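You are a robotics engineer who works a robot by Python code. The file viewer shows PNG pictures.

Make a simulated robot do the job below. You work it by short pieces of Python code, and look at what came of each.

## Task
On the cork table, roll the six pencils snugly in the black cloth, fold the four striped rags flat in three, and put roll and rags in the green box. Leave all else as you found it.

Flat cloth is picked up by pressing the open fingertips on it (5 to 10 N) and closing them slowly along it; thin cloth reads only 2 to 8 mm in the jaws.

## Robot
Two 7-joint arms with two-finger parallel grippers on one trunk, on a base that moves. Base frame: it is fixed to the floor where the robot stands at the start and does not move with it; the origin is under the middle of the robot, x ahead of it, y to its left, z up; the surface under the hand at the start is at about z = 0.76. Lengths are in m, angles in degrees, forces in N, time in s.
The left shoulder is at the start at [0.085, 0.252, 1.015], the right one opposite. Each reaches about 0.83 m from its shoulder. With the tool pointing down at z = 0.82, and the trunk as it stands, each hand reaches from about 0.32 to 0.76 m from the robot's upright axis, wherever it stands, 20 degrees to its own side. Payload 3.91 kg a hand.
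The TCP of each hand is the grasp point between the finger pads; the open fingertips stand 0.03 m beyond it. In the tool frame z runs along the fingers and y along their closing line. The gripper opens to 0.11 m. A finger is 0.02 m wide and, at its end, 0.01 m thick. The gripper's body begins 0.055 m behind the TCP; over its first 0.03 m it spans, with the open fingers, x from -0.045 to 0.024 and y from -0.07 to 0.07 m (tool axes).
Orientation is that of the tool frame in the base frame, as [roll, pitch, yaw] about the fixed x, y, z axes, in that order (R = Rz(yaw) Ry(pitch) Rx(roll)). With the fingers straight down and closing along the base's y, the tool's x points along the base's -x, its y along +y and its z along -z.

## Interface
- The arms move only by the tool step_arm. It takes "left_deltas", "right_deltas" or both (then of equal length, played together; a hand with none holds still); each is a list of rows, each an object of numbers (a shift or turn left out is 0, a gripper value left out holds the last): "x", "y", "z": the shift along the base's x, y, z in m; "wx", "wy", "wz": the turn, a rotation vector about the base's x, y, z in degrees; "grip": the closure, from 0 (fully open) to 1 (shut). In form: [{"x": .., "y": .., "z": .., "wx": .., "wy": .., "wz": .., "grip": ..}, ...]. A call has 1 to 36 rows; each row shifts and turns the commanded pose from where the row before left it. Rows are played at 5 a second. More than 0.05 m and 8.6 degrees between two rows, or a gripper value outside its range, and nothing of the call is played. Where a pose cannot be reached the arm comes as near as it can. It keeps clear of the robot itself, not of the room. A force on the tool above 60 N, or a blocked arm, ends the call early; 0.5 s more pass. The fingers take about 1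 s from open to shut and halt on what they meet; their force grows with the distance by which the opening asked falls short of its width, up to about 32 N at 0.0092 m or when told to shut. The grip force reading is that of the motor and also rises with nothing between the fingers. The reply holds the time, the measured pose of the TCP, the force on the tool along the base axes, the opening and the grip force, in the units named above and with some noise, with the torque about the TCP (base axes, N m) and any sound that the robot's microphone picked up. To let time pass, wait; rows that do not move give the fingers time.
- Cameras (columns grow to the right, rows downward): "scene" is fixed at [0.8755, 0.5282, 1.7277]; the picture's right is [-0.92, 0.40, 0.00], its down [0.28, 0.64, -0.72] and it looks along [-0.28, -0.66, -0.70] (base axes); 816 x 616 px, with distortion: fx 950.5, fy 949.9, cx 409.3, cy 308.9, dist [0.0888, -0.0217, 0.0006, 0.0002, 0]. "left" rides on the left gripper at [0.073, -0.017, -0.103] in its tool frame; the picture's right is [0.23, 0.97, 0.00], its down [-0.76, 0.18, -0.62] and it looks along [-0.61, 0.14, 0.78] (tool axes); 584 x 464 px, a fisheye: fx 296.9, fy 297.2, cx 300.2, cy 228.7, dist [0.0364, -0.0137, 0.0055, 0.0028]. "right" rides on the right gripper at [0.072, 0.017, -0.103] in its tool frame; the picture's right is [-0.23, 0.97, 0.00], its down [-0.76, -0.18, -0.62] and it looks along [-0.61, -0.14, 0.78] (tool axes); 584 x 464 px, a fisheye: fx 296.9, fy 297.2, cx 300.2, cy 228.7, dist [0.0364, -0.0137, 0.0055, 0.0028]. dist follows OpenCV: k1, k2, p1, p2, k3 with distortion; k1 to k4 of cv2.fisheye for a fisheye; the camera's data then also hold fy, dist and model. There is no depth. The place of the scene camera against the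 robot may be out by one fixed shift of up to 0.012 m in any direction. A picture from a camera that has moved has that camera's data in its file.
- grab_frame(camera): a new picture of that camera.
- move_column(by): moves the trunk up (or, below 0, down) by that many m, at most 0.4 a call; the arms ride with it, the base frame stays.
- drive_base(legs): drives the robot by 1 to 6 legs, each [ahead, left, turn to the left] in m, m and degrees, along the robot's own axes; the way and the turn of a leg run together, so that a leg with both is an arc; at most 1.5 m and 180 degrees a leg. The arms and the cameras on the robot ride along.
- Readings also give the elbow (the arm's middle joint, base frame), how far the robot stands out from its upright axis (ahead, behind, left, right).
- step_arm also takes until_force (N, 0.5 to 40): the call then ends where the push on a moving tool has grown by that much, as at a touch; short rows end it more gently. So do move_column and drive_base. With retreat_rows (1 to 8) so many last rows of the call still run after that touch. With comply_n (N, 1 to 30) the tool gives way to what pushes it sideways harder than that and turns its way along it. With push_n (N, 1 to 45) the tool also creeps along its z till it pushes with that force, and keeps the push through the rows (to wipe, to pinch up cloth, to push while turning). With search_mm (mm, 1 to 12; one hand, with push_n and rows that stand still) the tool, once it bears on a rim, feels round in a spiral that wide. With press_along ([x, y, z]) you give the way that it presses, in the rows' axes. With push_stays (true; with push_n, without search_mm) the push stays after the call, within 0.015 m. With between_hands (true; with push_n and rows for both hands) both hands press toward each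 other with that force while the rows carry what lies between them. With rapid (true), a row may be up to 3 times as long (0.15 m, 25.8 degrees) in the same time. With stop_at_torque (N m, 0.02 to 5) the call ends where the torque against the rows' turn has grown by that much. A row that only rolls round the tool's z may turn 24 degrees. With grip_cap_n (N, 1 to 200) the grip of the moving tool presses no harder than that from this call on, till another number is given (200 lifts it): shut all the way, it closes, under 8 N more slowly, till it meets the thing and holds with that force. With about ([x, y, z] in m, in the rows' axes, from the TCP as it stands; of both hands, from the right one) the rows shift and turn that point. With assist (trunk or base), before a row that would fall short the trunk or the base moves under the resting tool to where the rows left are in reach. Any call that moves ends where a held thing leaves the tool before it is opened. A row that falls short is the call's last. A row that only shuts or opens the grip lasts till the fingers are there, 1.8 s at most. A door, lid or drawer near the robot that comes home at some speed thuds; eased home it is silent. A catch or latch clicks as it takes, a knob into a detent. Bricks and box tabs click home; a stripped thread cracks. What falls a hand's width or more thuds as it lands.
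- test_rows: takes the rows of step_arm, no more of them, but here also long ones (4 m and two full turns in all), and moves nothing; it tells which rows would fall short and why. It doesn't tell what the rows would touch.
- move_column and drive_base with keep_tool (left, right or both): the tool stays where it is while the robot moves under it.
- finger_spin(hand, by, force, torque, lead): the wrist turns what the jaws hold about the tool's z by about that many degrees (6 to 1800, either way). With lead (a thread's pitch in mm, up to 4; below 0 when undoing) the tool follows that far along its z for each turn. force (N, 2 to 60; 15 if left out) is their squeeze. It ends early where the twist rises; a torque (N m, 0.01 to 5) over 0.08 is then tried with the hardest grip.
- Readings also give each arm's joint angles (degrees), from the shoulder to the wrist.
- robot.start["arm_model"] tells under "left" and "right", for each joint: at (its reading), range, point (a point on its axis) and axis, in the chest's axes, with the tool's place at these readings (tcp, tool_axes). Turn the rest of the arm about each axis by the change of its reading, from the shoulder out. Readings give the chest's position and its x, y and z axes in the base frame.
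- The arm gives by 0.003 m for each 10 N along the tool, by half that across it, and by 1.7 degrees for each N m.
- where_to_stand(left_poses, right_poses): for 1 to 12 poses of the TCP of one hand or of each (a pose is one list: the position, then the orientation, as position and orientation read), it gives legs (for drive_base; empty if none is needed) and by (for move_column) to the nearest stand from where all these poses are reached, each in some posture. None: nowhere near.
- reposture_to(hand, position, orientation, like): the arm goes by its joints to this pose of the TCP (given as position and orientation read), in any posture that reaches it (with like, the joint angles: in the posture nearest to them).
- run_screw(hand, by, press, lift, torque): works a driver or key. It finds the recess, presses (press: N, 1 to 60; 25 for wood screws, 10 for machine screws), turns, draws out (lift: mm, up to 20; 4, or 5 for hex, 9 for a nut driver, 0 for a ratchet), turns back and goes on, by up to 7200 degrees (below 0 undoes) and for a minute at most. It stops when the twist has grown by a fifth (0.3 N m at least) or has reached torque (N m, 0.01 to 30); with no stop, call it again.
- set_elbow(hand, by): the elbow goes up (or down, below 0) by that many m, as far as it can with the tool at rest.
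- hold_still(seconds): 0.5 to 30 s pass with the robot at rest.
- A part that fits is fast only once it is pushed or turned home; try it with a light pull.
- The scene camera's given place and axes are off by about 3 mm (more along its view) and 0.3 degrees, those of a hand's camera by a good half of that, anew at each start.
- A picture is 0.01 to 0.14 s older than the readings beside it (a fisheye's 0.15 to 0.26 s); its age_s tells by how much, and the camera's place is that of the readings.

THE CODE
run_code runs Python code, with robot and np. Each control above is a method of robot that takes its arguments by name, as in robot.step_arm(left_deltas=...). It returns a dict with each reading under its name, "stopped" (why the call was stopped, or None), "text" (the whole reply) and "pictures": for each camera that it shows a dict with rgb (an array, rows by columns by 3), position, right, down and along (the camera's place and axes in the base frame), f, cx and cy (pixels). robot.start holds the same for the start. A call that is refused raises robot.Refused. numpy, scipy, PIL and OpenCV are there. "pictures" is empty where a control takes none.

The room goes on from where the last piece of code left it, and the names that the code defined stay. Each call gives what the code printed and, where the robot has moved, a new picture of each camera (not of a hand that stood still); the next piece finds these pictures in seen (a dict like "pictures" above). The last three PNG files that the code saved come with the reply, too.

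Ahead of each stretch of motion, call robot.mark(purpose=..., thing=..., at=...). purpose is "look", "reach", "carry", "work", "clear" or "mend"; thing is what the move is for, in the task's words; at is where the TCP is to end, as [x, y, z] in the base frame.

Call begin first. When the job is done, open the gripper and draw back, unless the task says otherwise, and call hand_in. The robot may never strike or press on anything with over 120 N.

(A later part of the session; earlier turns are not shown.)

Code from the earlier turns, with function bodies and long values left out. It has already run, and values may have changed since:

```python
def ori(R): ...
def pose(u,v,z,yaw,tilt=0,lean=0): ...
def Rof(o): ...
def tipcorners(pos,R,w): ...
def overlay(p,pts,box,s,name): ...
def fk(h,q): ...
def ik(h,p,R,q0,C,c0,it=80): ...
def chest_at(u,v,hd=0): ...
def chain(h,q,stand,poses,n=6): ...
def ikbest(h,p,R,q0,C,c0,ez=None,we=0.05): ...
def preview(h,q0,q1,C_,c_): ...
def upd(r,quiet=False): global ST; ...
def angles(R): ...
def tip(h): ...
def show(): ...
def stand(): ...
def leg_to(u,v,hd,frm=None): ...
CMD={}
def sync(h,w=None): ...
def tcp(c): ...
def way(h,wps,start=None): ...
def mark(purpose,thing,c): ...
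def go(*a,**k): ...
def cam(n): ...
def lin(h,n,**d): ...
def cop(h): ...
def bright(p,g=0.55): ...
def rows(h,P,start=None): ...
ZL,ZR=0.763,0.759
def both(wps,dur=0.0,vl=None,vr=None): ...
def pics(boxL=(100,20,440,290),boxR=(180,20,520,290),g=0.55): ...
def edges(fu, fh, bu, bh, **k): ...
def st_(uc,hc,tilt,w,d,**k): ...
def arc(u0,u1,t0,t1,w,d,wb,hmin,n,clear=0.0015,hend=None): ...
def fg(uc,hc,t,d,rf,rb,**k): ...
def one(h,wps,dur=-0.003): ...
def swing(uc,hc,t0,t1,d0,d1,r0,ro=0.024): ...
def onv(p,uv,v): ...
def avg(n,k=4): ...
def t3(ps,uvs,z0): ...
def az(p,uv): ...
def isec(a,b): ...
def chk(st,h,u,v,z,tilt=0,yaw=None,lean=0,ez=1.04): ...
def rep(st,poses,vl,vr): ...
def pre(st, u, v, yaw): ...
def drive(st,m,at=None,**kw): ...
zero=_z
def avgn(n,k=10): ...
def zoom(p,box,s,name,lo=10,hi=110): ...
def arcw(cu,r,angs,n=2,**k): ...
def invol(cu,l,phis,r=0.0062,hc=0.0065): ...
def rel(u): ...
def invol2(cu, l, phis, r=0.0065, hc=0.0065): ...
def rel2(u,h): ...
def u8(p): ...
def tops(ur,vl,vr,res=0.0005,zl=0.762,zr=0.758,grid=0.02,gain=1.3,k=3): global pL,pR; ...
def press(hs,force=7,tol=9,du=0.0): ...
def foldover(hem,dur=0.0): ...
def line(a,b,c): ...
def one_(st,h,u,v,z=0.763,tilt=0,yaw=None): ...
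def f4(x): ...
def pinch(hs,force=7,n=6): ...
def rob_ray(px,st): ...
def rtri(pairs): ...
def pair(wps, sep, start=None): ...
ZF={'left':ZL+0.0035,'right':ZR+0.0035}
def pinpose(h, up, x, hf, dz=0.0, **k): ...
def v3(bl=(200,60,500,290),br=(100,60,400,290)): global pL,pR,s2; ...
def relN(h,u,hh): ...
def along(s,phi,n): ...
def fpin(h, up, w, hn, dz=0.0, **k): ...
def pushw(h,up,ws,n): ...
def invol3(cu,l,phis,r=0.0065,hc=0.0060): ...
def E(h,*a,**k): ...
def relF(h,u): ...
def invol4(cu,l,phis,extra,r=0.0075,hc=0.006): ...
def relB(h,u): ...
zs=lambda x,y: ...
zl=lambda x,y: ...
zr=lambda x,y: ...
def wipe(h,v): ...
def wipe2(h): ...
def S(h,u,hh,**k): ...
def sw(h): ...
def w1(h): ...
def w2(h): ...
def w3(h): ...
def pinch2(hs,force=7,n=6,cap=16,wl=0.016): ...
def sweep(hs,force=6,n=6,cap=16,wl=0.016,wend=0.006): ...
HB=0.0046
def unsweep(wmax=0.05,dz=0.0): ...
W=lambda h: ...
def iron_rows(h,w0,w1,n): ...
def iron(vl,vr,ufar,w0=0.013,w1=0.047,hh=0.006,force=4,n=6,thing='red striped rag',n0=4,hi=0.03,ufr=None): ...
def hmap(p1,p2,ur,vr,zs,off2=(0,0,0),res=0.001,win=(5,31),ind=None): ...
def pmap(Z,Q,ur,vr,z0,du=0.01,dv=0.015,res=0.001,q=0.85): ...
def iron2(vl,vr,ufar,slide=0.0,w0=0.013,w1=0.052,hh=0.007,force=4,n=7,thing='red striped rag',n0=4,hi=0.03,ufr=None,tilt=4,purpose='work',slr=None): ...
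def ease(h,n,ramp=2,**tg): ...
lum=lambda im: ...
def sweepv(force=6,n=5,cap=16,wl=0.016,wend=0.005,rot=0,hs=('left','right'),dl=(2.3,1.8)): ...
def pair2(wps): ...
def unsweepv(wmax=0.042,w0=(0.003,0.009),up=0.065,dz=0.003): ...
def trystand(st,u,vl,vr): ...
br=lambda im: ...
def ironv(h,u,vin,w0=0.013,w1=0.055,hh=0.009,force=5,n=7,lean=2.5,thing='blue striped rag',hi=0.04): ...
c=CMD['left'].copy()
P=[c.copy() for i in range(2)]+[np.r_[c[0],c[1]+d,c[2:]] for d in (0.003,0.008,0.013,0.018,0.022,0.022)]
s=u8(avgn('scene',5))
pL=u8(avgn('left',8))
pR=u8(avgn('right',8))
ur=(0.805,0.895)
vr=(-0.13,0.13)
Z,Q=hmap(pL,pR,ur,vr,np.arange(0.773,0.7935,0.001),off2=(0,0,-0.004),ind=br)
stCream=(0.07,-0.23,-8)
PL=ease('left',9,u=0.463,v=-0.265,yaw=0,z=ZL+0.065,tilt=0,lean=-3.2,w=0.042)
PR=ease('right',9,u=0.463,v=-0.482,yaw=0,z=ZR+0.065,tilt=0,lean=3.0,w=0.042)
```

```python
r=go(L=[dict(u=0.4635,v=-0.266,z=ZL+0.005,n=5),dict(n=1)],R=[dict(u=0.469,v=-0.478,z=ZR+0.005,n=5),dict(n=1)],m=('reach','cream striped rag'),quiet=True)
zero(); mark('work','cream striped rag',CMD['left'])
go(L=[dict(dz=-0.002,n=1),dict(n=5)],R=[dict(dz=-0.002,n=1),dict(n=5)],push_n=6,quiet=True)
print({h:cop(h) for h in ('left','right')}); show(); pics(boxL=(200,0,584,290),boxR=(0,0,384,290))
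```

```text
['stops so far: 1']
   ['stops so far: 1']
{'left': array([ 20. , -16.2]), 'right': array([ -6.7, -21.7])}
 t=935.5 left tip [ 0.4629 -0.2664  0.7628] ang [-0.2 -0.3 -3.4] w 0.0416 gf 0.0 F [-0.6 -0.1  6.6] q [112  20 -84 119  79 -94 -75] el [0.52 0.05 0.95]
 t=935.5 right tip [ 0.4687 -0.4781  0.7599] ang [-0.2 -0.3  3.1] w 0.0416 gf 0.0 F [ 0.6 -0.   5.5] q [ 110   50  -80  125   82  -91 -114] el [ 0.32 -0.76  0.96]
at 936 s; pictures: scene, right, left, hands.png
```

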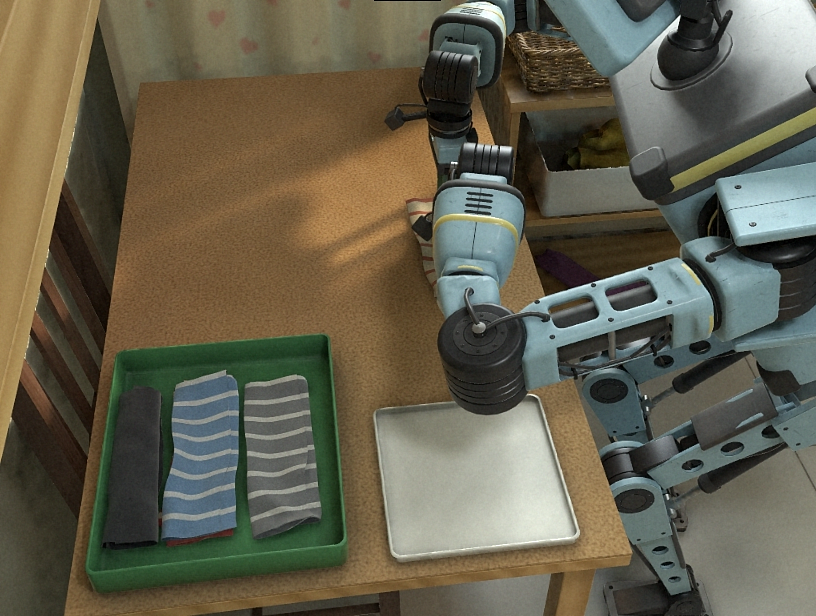

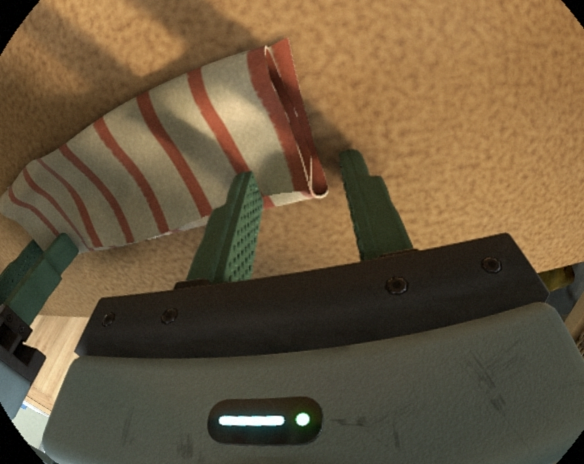

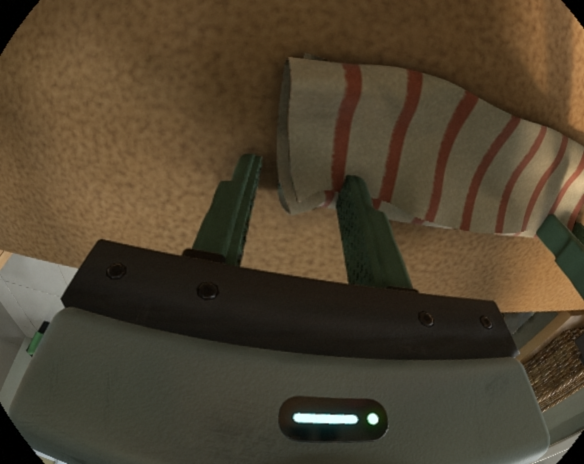

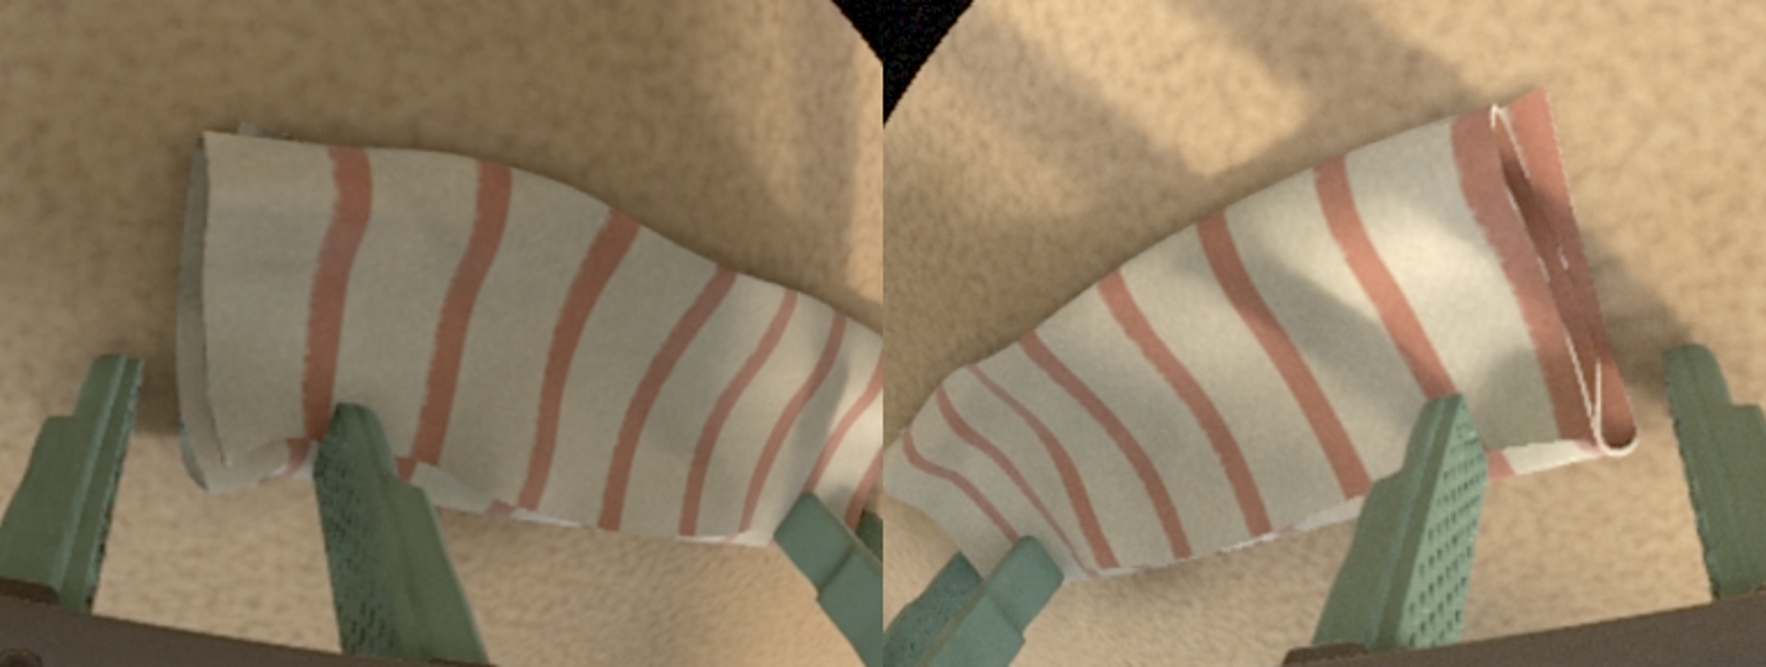

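```python
for h in ('left','right'): CMD[h][6]=0.042
r=sweepv(n=6,cap=25,dl=(1.7,0.8),rot=1.0)
for h in ('left','right'): CMD[h][6]=0.0; CMD[h][2]-=0.002
r=go(L=[dict(dz=0.005,n=2),dict(dz=0.033,du=0.008,n=4),dict(n=1)],R=[dict(dz=0.005,n=2),dict(dz=0.033,du=0.008,n=4),dict(n=1)],m=('carry','cream striped rag'),grip_cap_n=28)
pics(boxL=(200,0,584,290),boxR=(0,0,384,290))
```

```text
['stops so far: 1']
 t=937.5 left tip [ 0.4637 -0.2857  0.7641] err [0. 0. 0.] ang [-0.2  0.  -4.9] w 0.0034 gf 32.0 F [ 0.7 -0.7  5.3] q [112  18 -84 116  79 -93 -75]
 t=937.5 right tip [ 0.4676 -0.4597  0.7608] err [0. 0. 0.] ang [ 0.  -0.2  3.9] w 0.0036 gf 31.8 F [-0.6 -0.9  6.5] q [ 110   48  -80  125   82  -91 -112]
   ['stops so far: 1']
 t=939.2 left tip [ 0.4709 -0.2854  0.799 ] err [-0.8  0.3 -1.1] ang [-0.2  0.1 -4.8] w 0.0034 gf 32.1 F [-0.3 -1.3 -0.5] q [115  17 -80 116  83 -95 -75]
 t=939.2 right tip [ 0.476  -0.4591  0.7967] err [ 0.4  0.6 -0.1] ang [ 0.  -0.1  3.9] w 0.0036 gf 31.5 F [0.3 0.3 0.2] q [ 113   47  -77  124   87  -95 -112]
at 939 s; pictures: scene, right, left, hands.png
```

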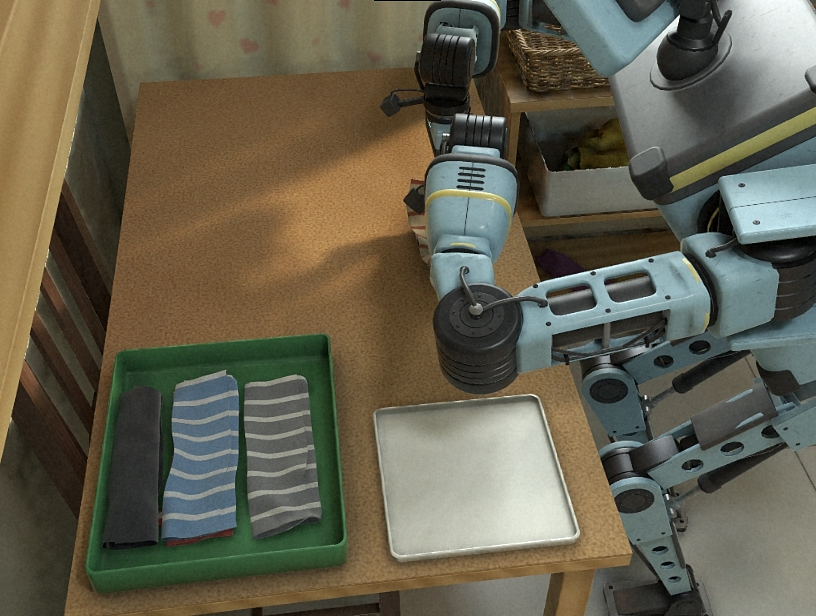

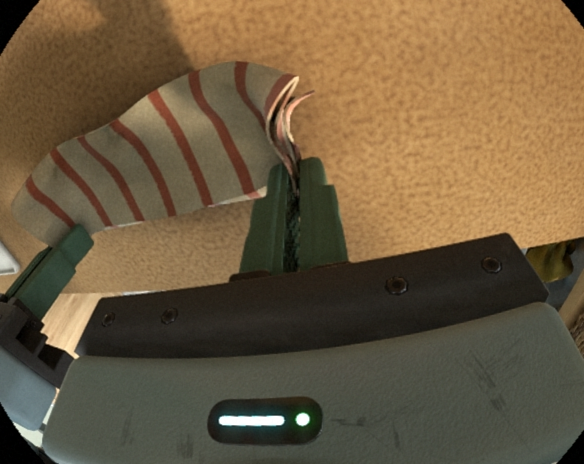

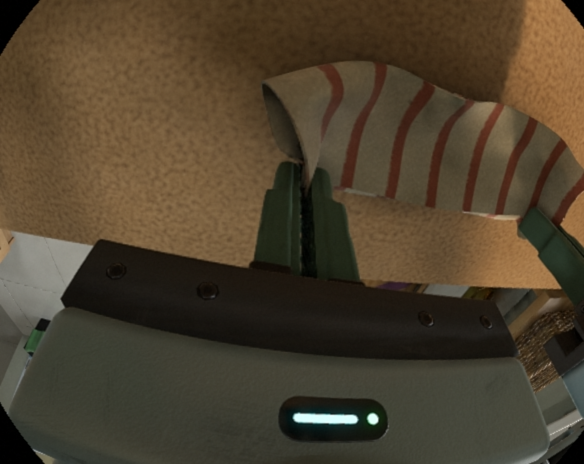

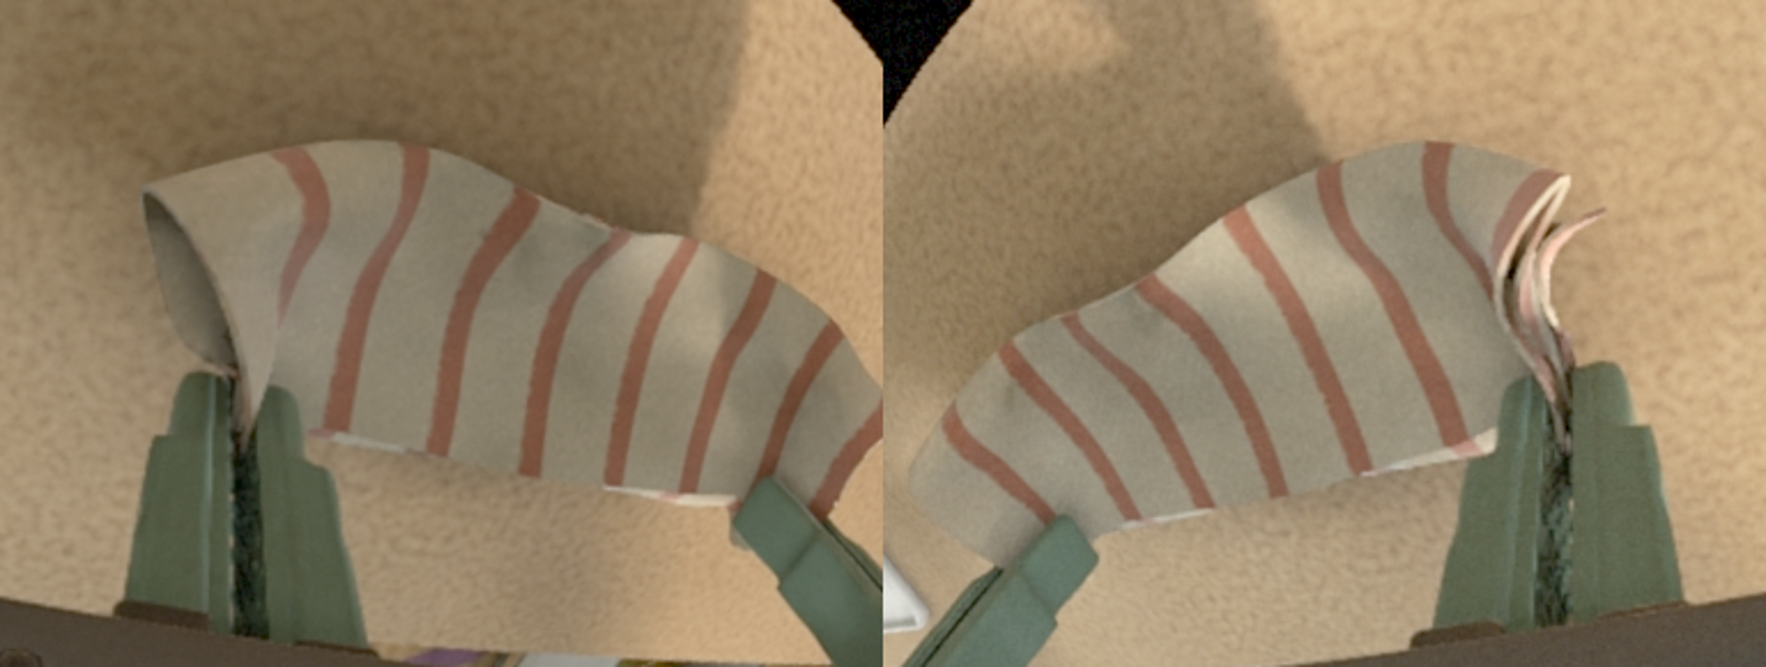

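```python
r=go(**pair2([dict(h=0.14,dv=0.07,du=0.06,n=7),dict(n=1)]),m=('carry','cream striped rag'),quiet=True)
drive((0.24,-0.138,6.5),('carry','cream striped rag'),at=(0.71,0.03,ZL+0.14))
P=pair2([dict(u=0.768,v=0.002,rot=0,h=0.126,n=7),dict(u=0.774,h=HB+0.090,n=3),dict(n=1)]); go(**P,test=True)
r=go(**P,m=('carry','cream striped rag')); pics(boxL=(200,0,584,290),boxR=(0,0,384,290))
s=u8(avgn('scene',5)); zoom(s,(150,380,350,590),5,'s.png',5,170)
```

```text
['stops so far: 1']
stopped None stand [ 0.238 -0.137  6.1  ]
every row is in reach
   ['stops so far: 1']
 t=945.5 left tip [0.7734 0.0896 0.8571] err [-0.6  0.3  0. ] ang [-1.7  0.  -5. ] w 0.0034 gf 31.8 F [-0.4 -1.2 -0.3] q [ 122   36  -75   93   91  -99 -130]
 t=945.5 right tip [ 0.7737 -0.085   0.8548] err [-0.3  0.3  0.6] ang [-1.6 -0.3  3.5] w 0.0036 gf 31.9 F [0.2 0.2 0.4] q [ 126   13  -82   85   91  -95 -100]
at 946 s; pictures: scene, right, left, hands.png, s.png
```

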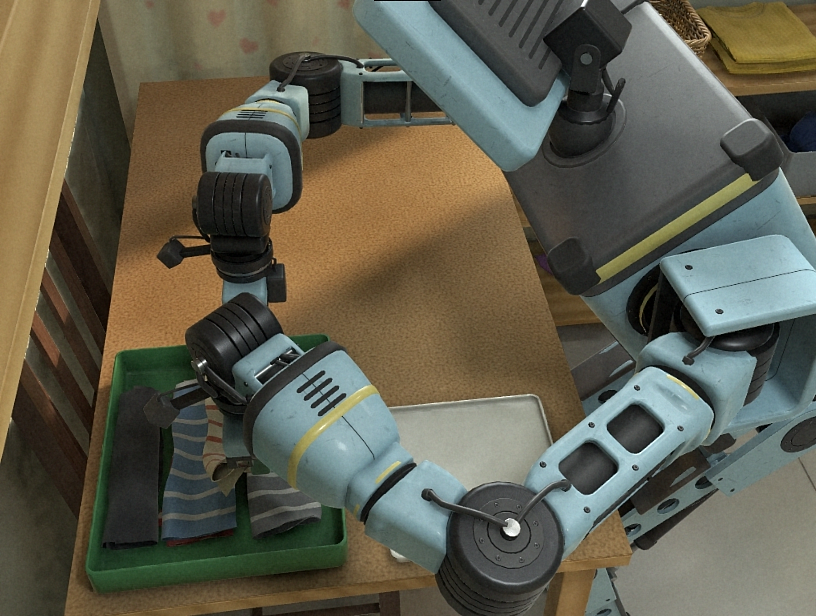

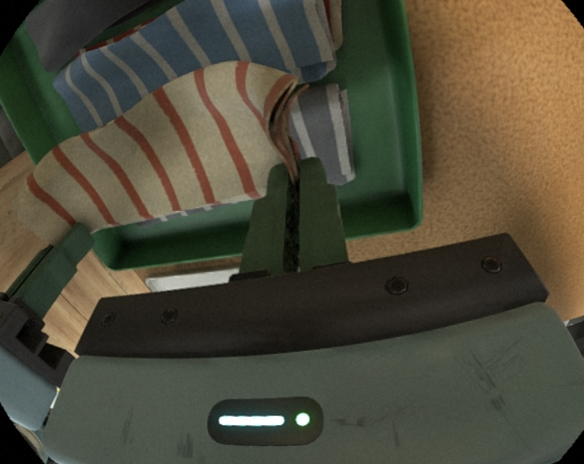

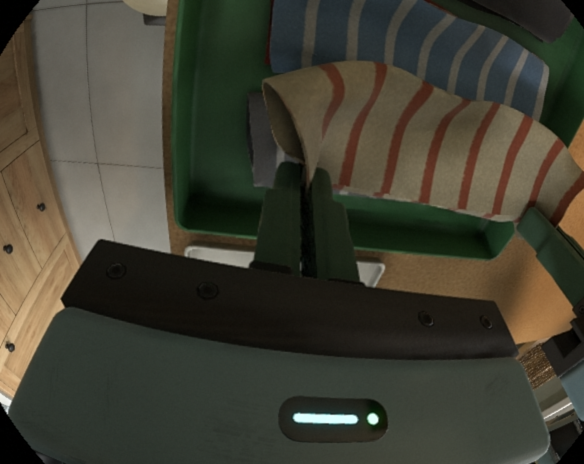

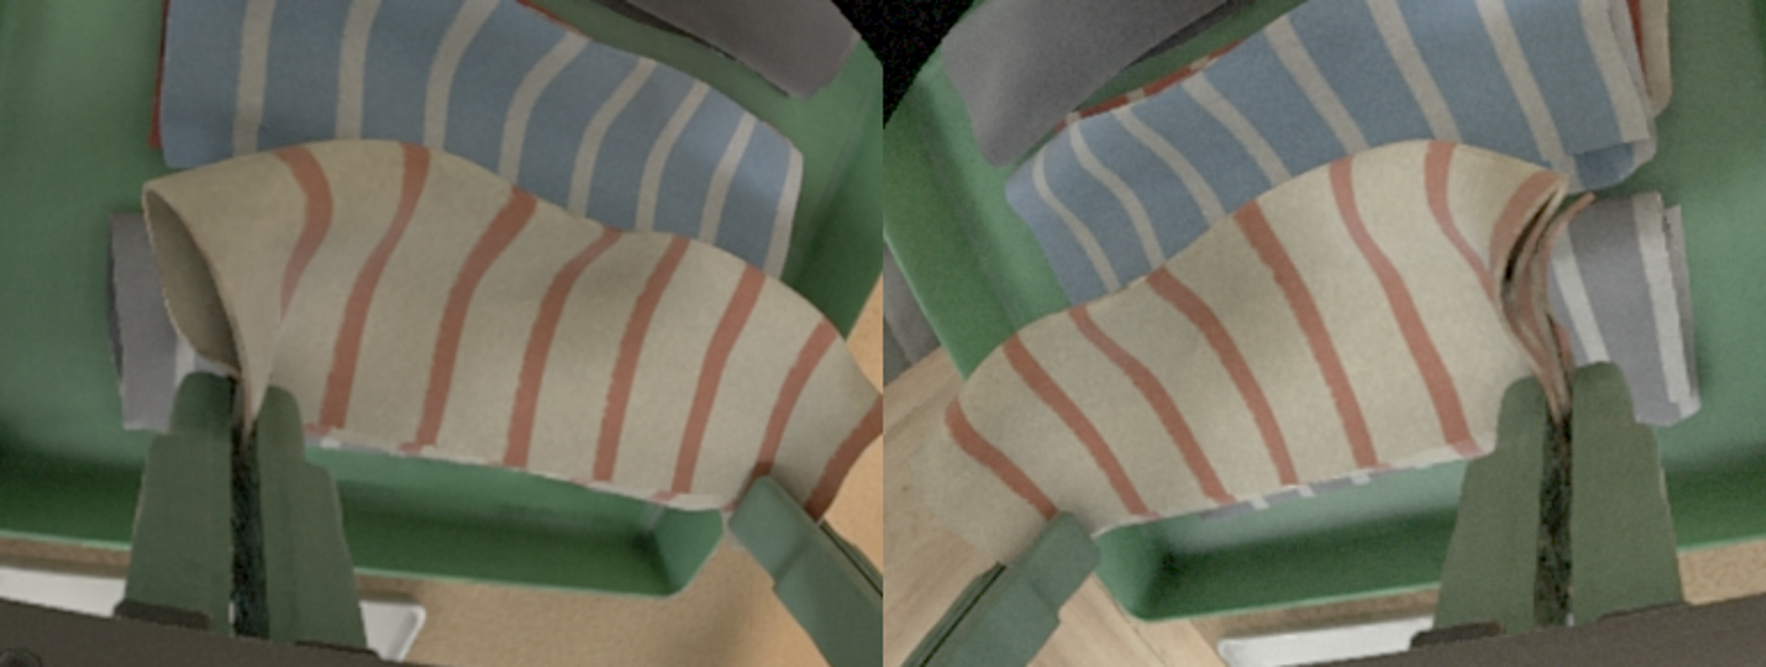

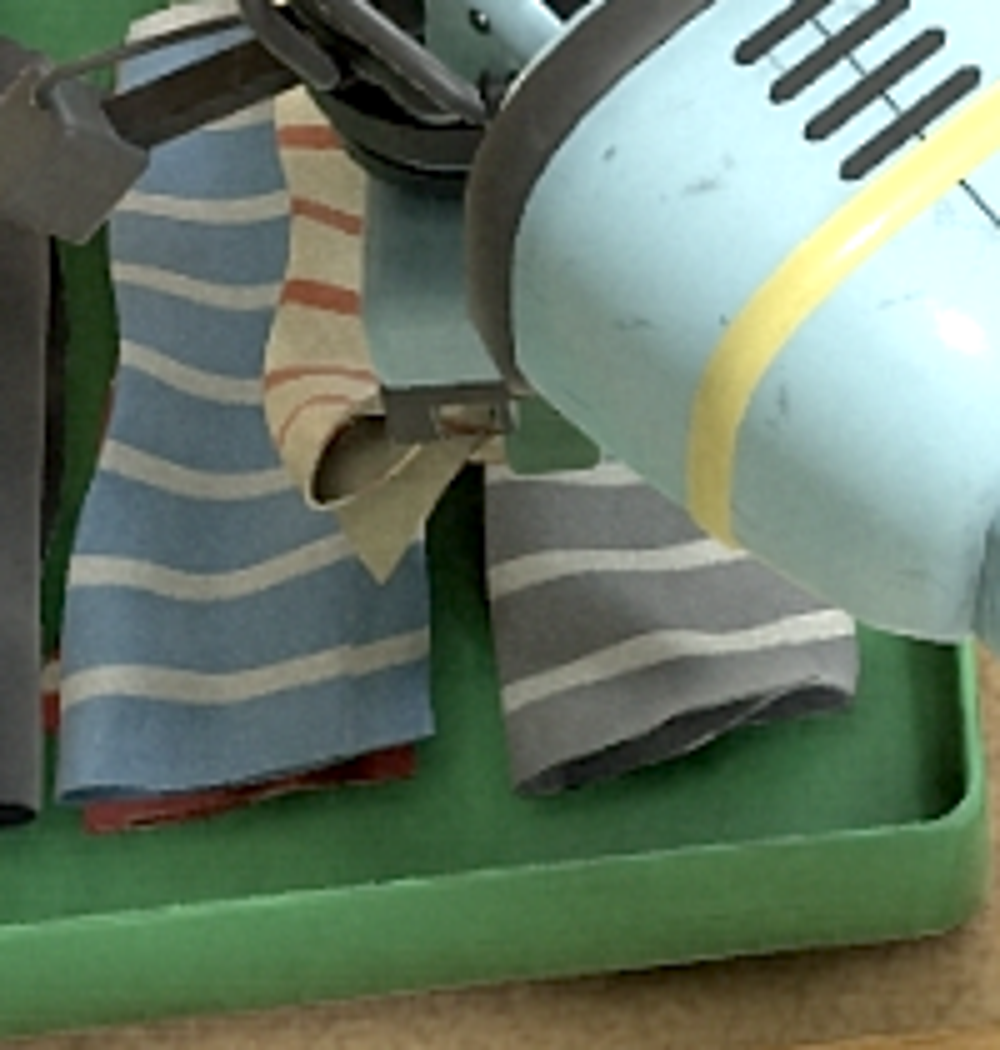

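```python
P=pair2([dict(u=0.757,h=HB+0.065,n=2),dict(u=0.741,h=HB+0.038,n=3),dict(u=0.730,h=HB+0.015,n=3),dict(n=1)])
r=go(**P,m=('carry','cream striped rag')); pics(boxL=(200,0,584,290),boxR=(0,0,384,290))
```

```text
['stops so far: 1']
 t=947.6 left tip [0.7298 0.0897 0.7828] err [-0.2  0.4  0.7] ang [-1.7 -0.1 -5. ] w 0.0034 gf 32.4 F [-0.  -1.4  1.1] q [ 114   42  -79  105   86  -92 -125]
 t=947.6 right tip [ 0.7295 -0.0853  0.7795] err [-0.5  0.   0.3] ang [-1.6 -0.3  3.5] w 0.0036 gf 31.9 F [0.3 0.2 0.6] q [120  16 -87  96  85 -89 -92]
at 948 s; pictures: scene, right, left, hands.png
```

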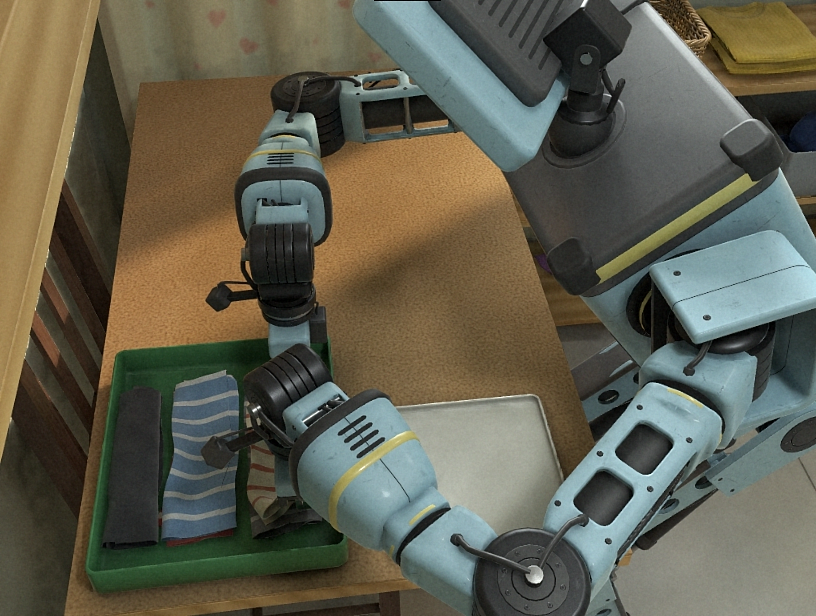

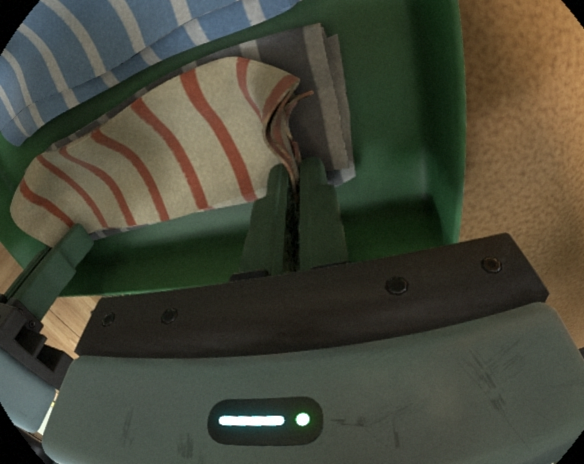

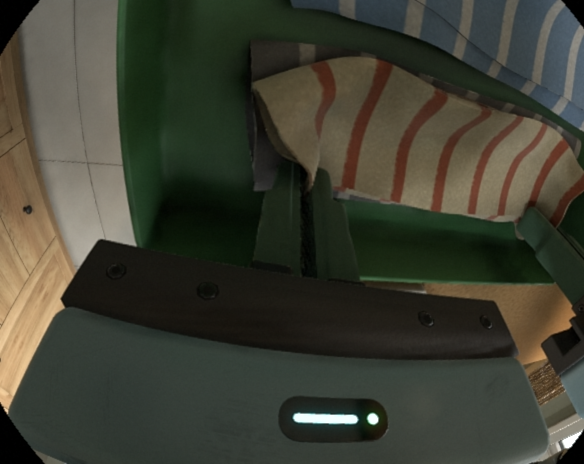

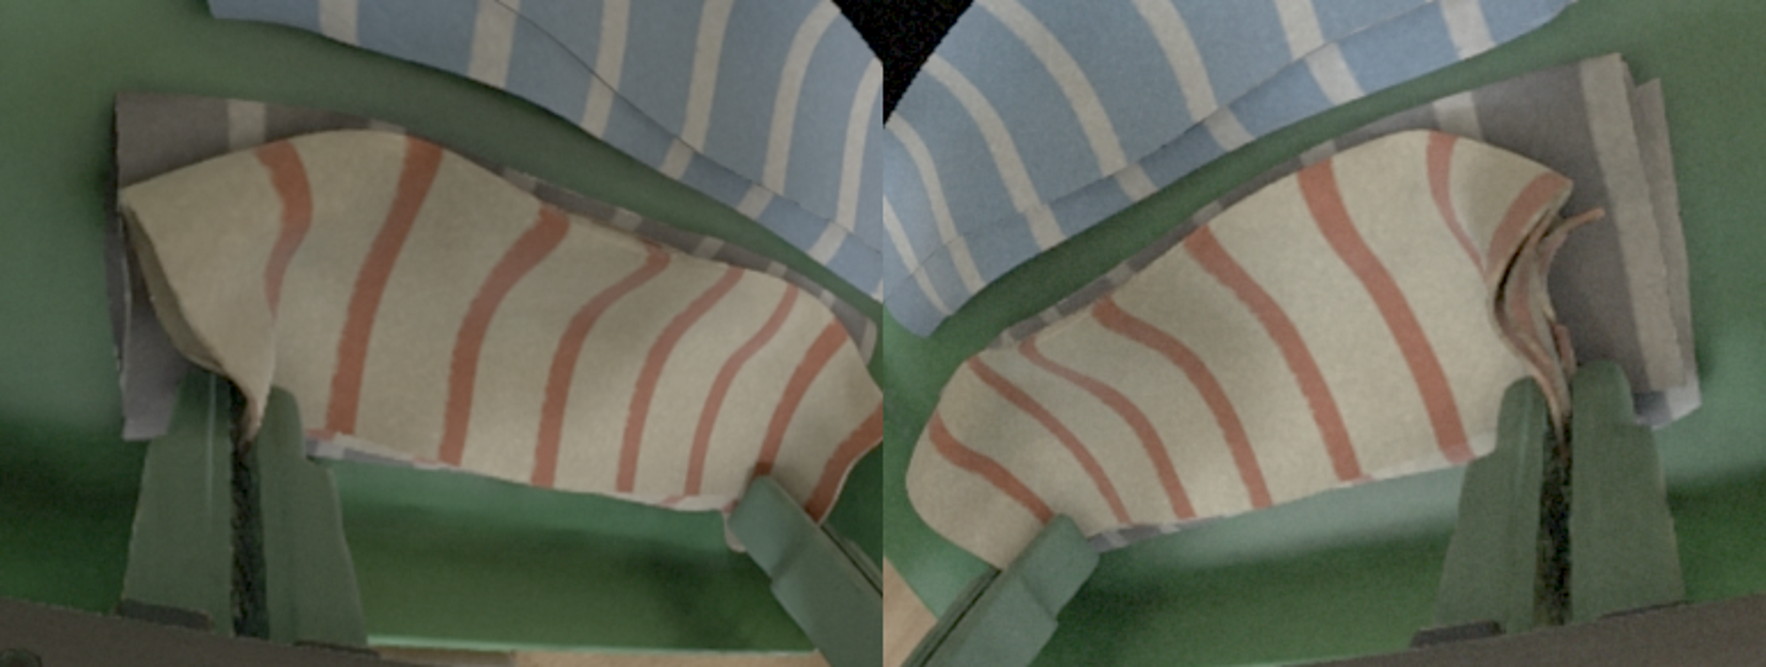

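```python
for h in ('left','right'): pass
U=unsweepv(wmax=0.046,w0=(0.003,0.004),up=0.06,dz=0.004)
for K in U: U[K][:,2]+=0.002
r=go(**U,m=('clear','cream striped rag'))
tops((0.69,0.83),(-0.02,0.16),(-0.16,0.02),res=0.0003,zl=0.780,zr=0.776,gain=1.8)
s=u8(avgn('scene',5)); zoom(s,(150,380,350,590),5,'s.png',5,170); pics(boxL=(200,0,584,290),boxR=(0,0,384,290))
```

```text
['stops so far: 1']
 t=949.9 left tip [0.7295 0.1113 0.8484] err [-0.5  0.5  0.3] ang [-2.2 -0.  -5. ] w 0.0463 gf 0.0 F [-0.3 -1.  -0.6] q [ 119   44  -74  105   92  -98 -127]
 t=949.9 right tip [ 0.7297 -0.1065  0.8459] err [-0.3 -0.2  0.7] ang [-2.1 -0.3  3.5] w 0.0455 gf 0.0 F [0.4 0.3 0.5] q [125  19 -82  99  91 -94 -91]
at 950 s; pictures: scene, right, left, top.png, s.png, hands.png
```

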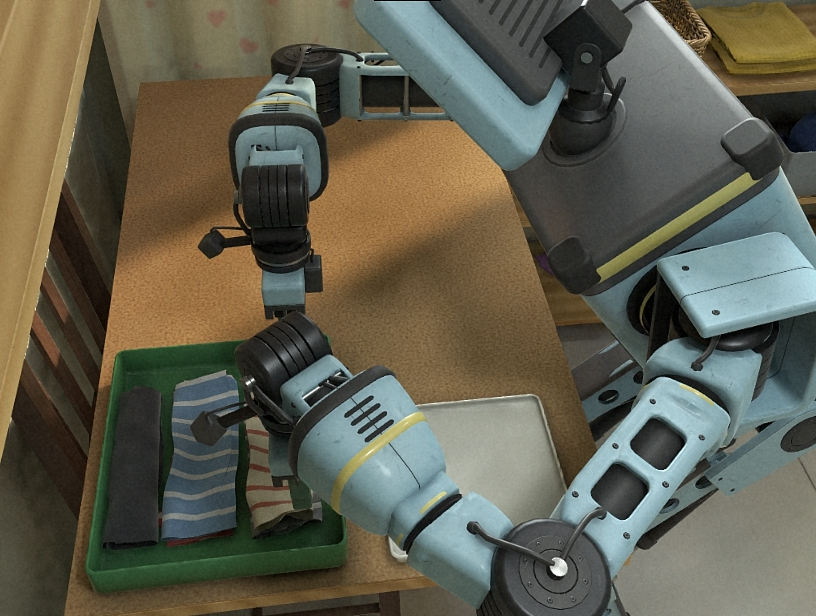

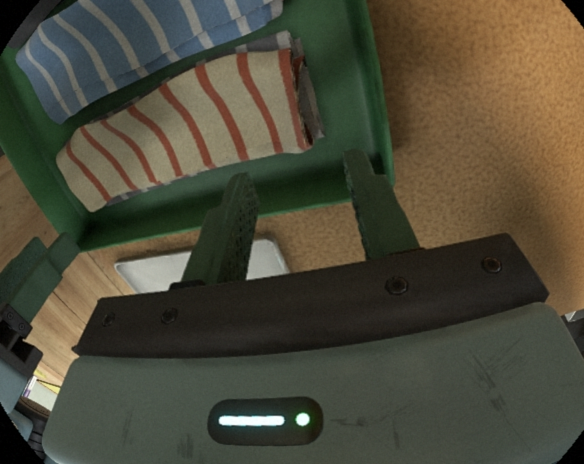

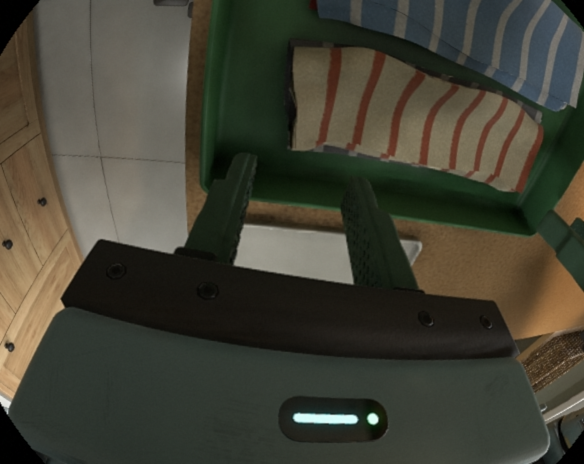

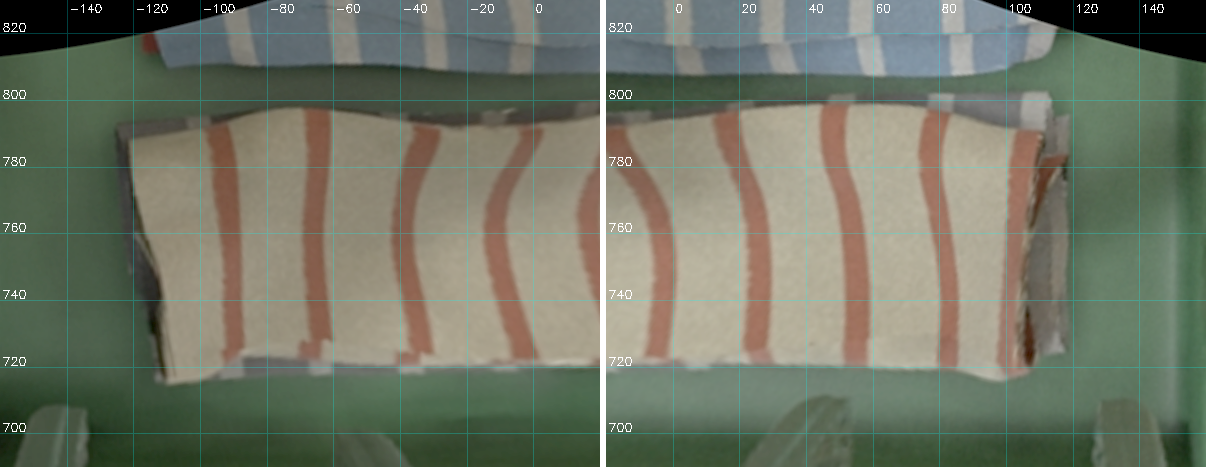

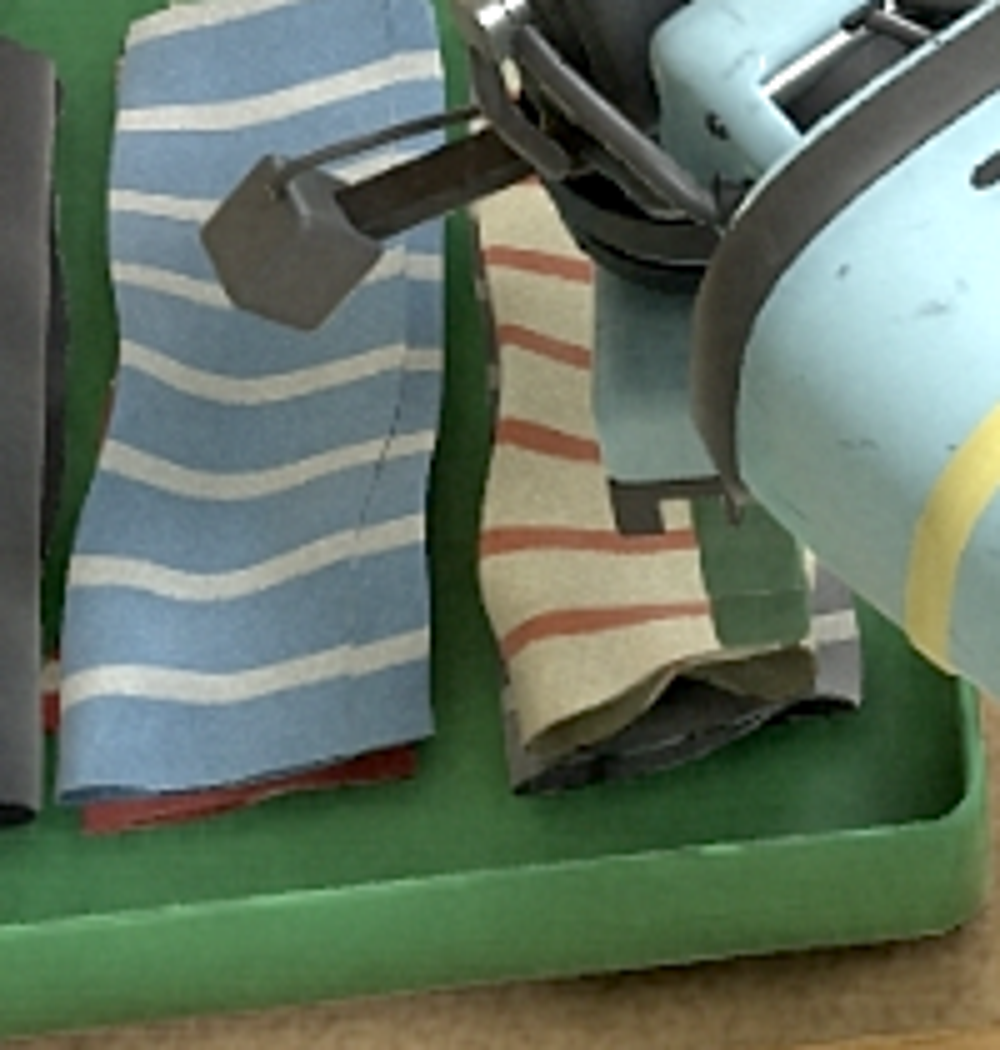

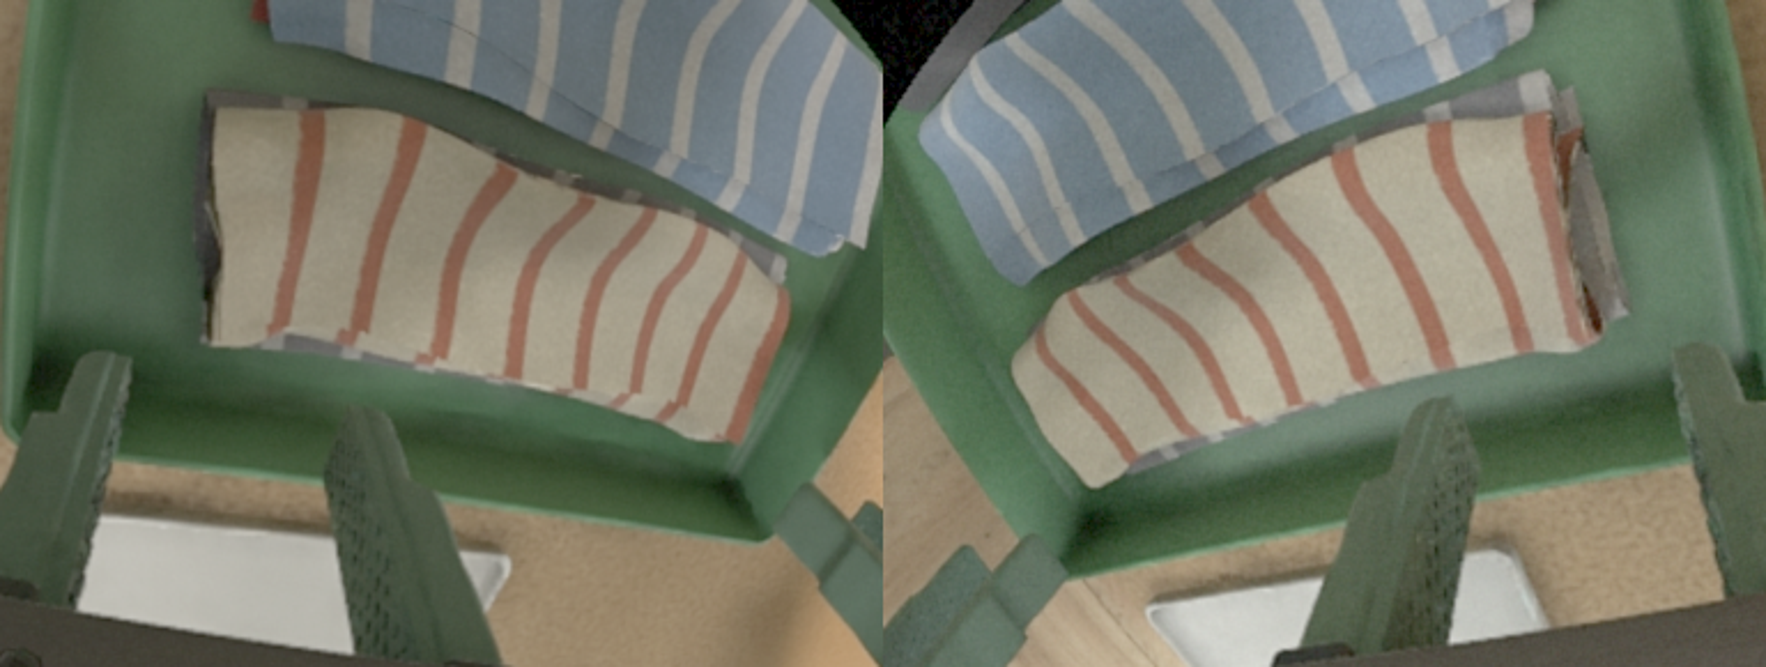

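```python
pL=u8(avgn('left',8)); pR=u8(avgn('right',8)); sS=u8(avgn('scene',10))
ur=(0.712,0.802); vr=(-0.125,0.13)
rg=lambda im:(im[...,1].astype(float)+2)/(im[...,0].astype(float)+2)
Z,Q=hmap(pL,pR,ur,vr,np.arange(0.771,0.7905,0.001),off2=(0,0,-0.004),ind=rg); pmap(Z,Q,ur,vr,0.766,q=0.7)
zoom(sS,(240,480,330,550),11,'s.png',5,150); zoom(pL,(275,30,400,170),7,'l.png',5,150); zoom(pR,(220,25,340,170),7,'r.png',5,170)
```

```text
115  100   85   70   55   40   25   10   -5  -20  -35  -50  -65  -80  -95 -110
0.797     .    5   15   22   23   14   14   15   10   20   18   17    .   12    9    7
0.787    18    .   23   22   22   24    .   24    .   19   18   17   15   14   16   15
0.777    23   24   24   19   18   18   18   16   14   13   13   13   13   14   21   19
0.767    24   22   22   15   14   12   11   10    9    8    8    8   10   11    .   19
0.757    24   21    .   11   11    9    8    8    8    7    8    8    8   10    .   19
0.747     .   19   19   10   10    9    9    8    8    9    9    9    9   10    .   21
0.737     5   18   18   10   10   11   11   11   11   12   12   11   11   12    .   24
0.727     5   18    .    9   10   13   13   15   15   16   15   12    .   12    .    .
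0.717    22   19   13    5   11    7   12   10    9    9    9    8    8    9    .    .
at 950 s; pictures: s.png, l.png, r.png
```

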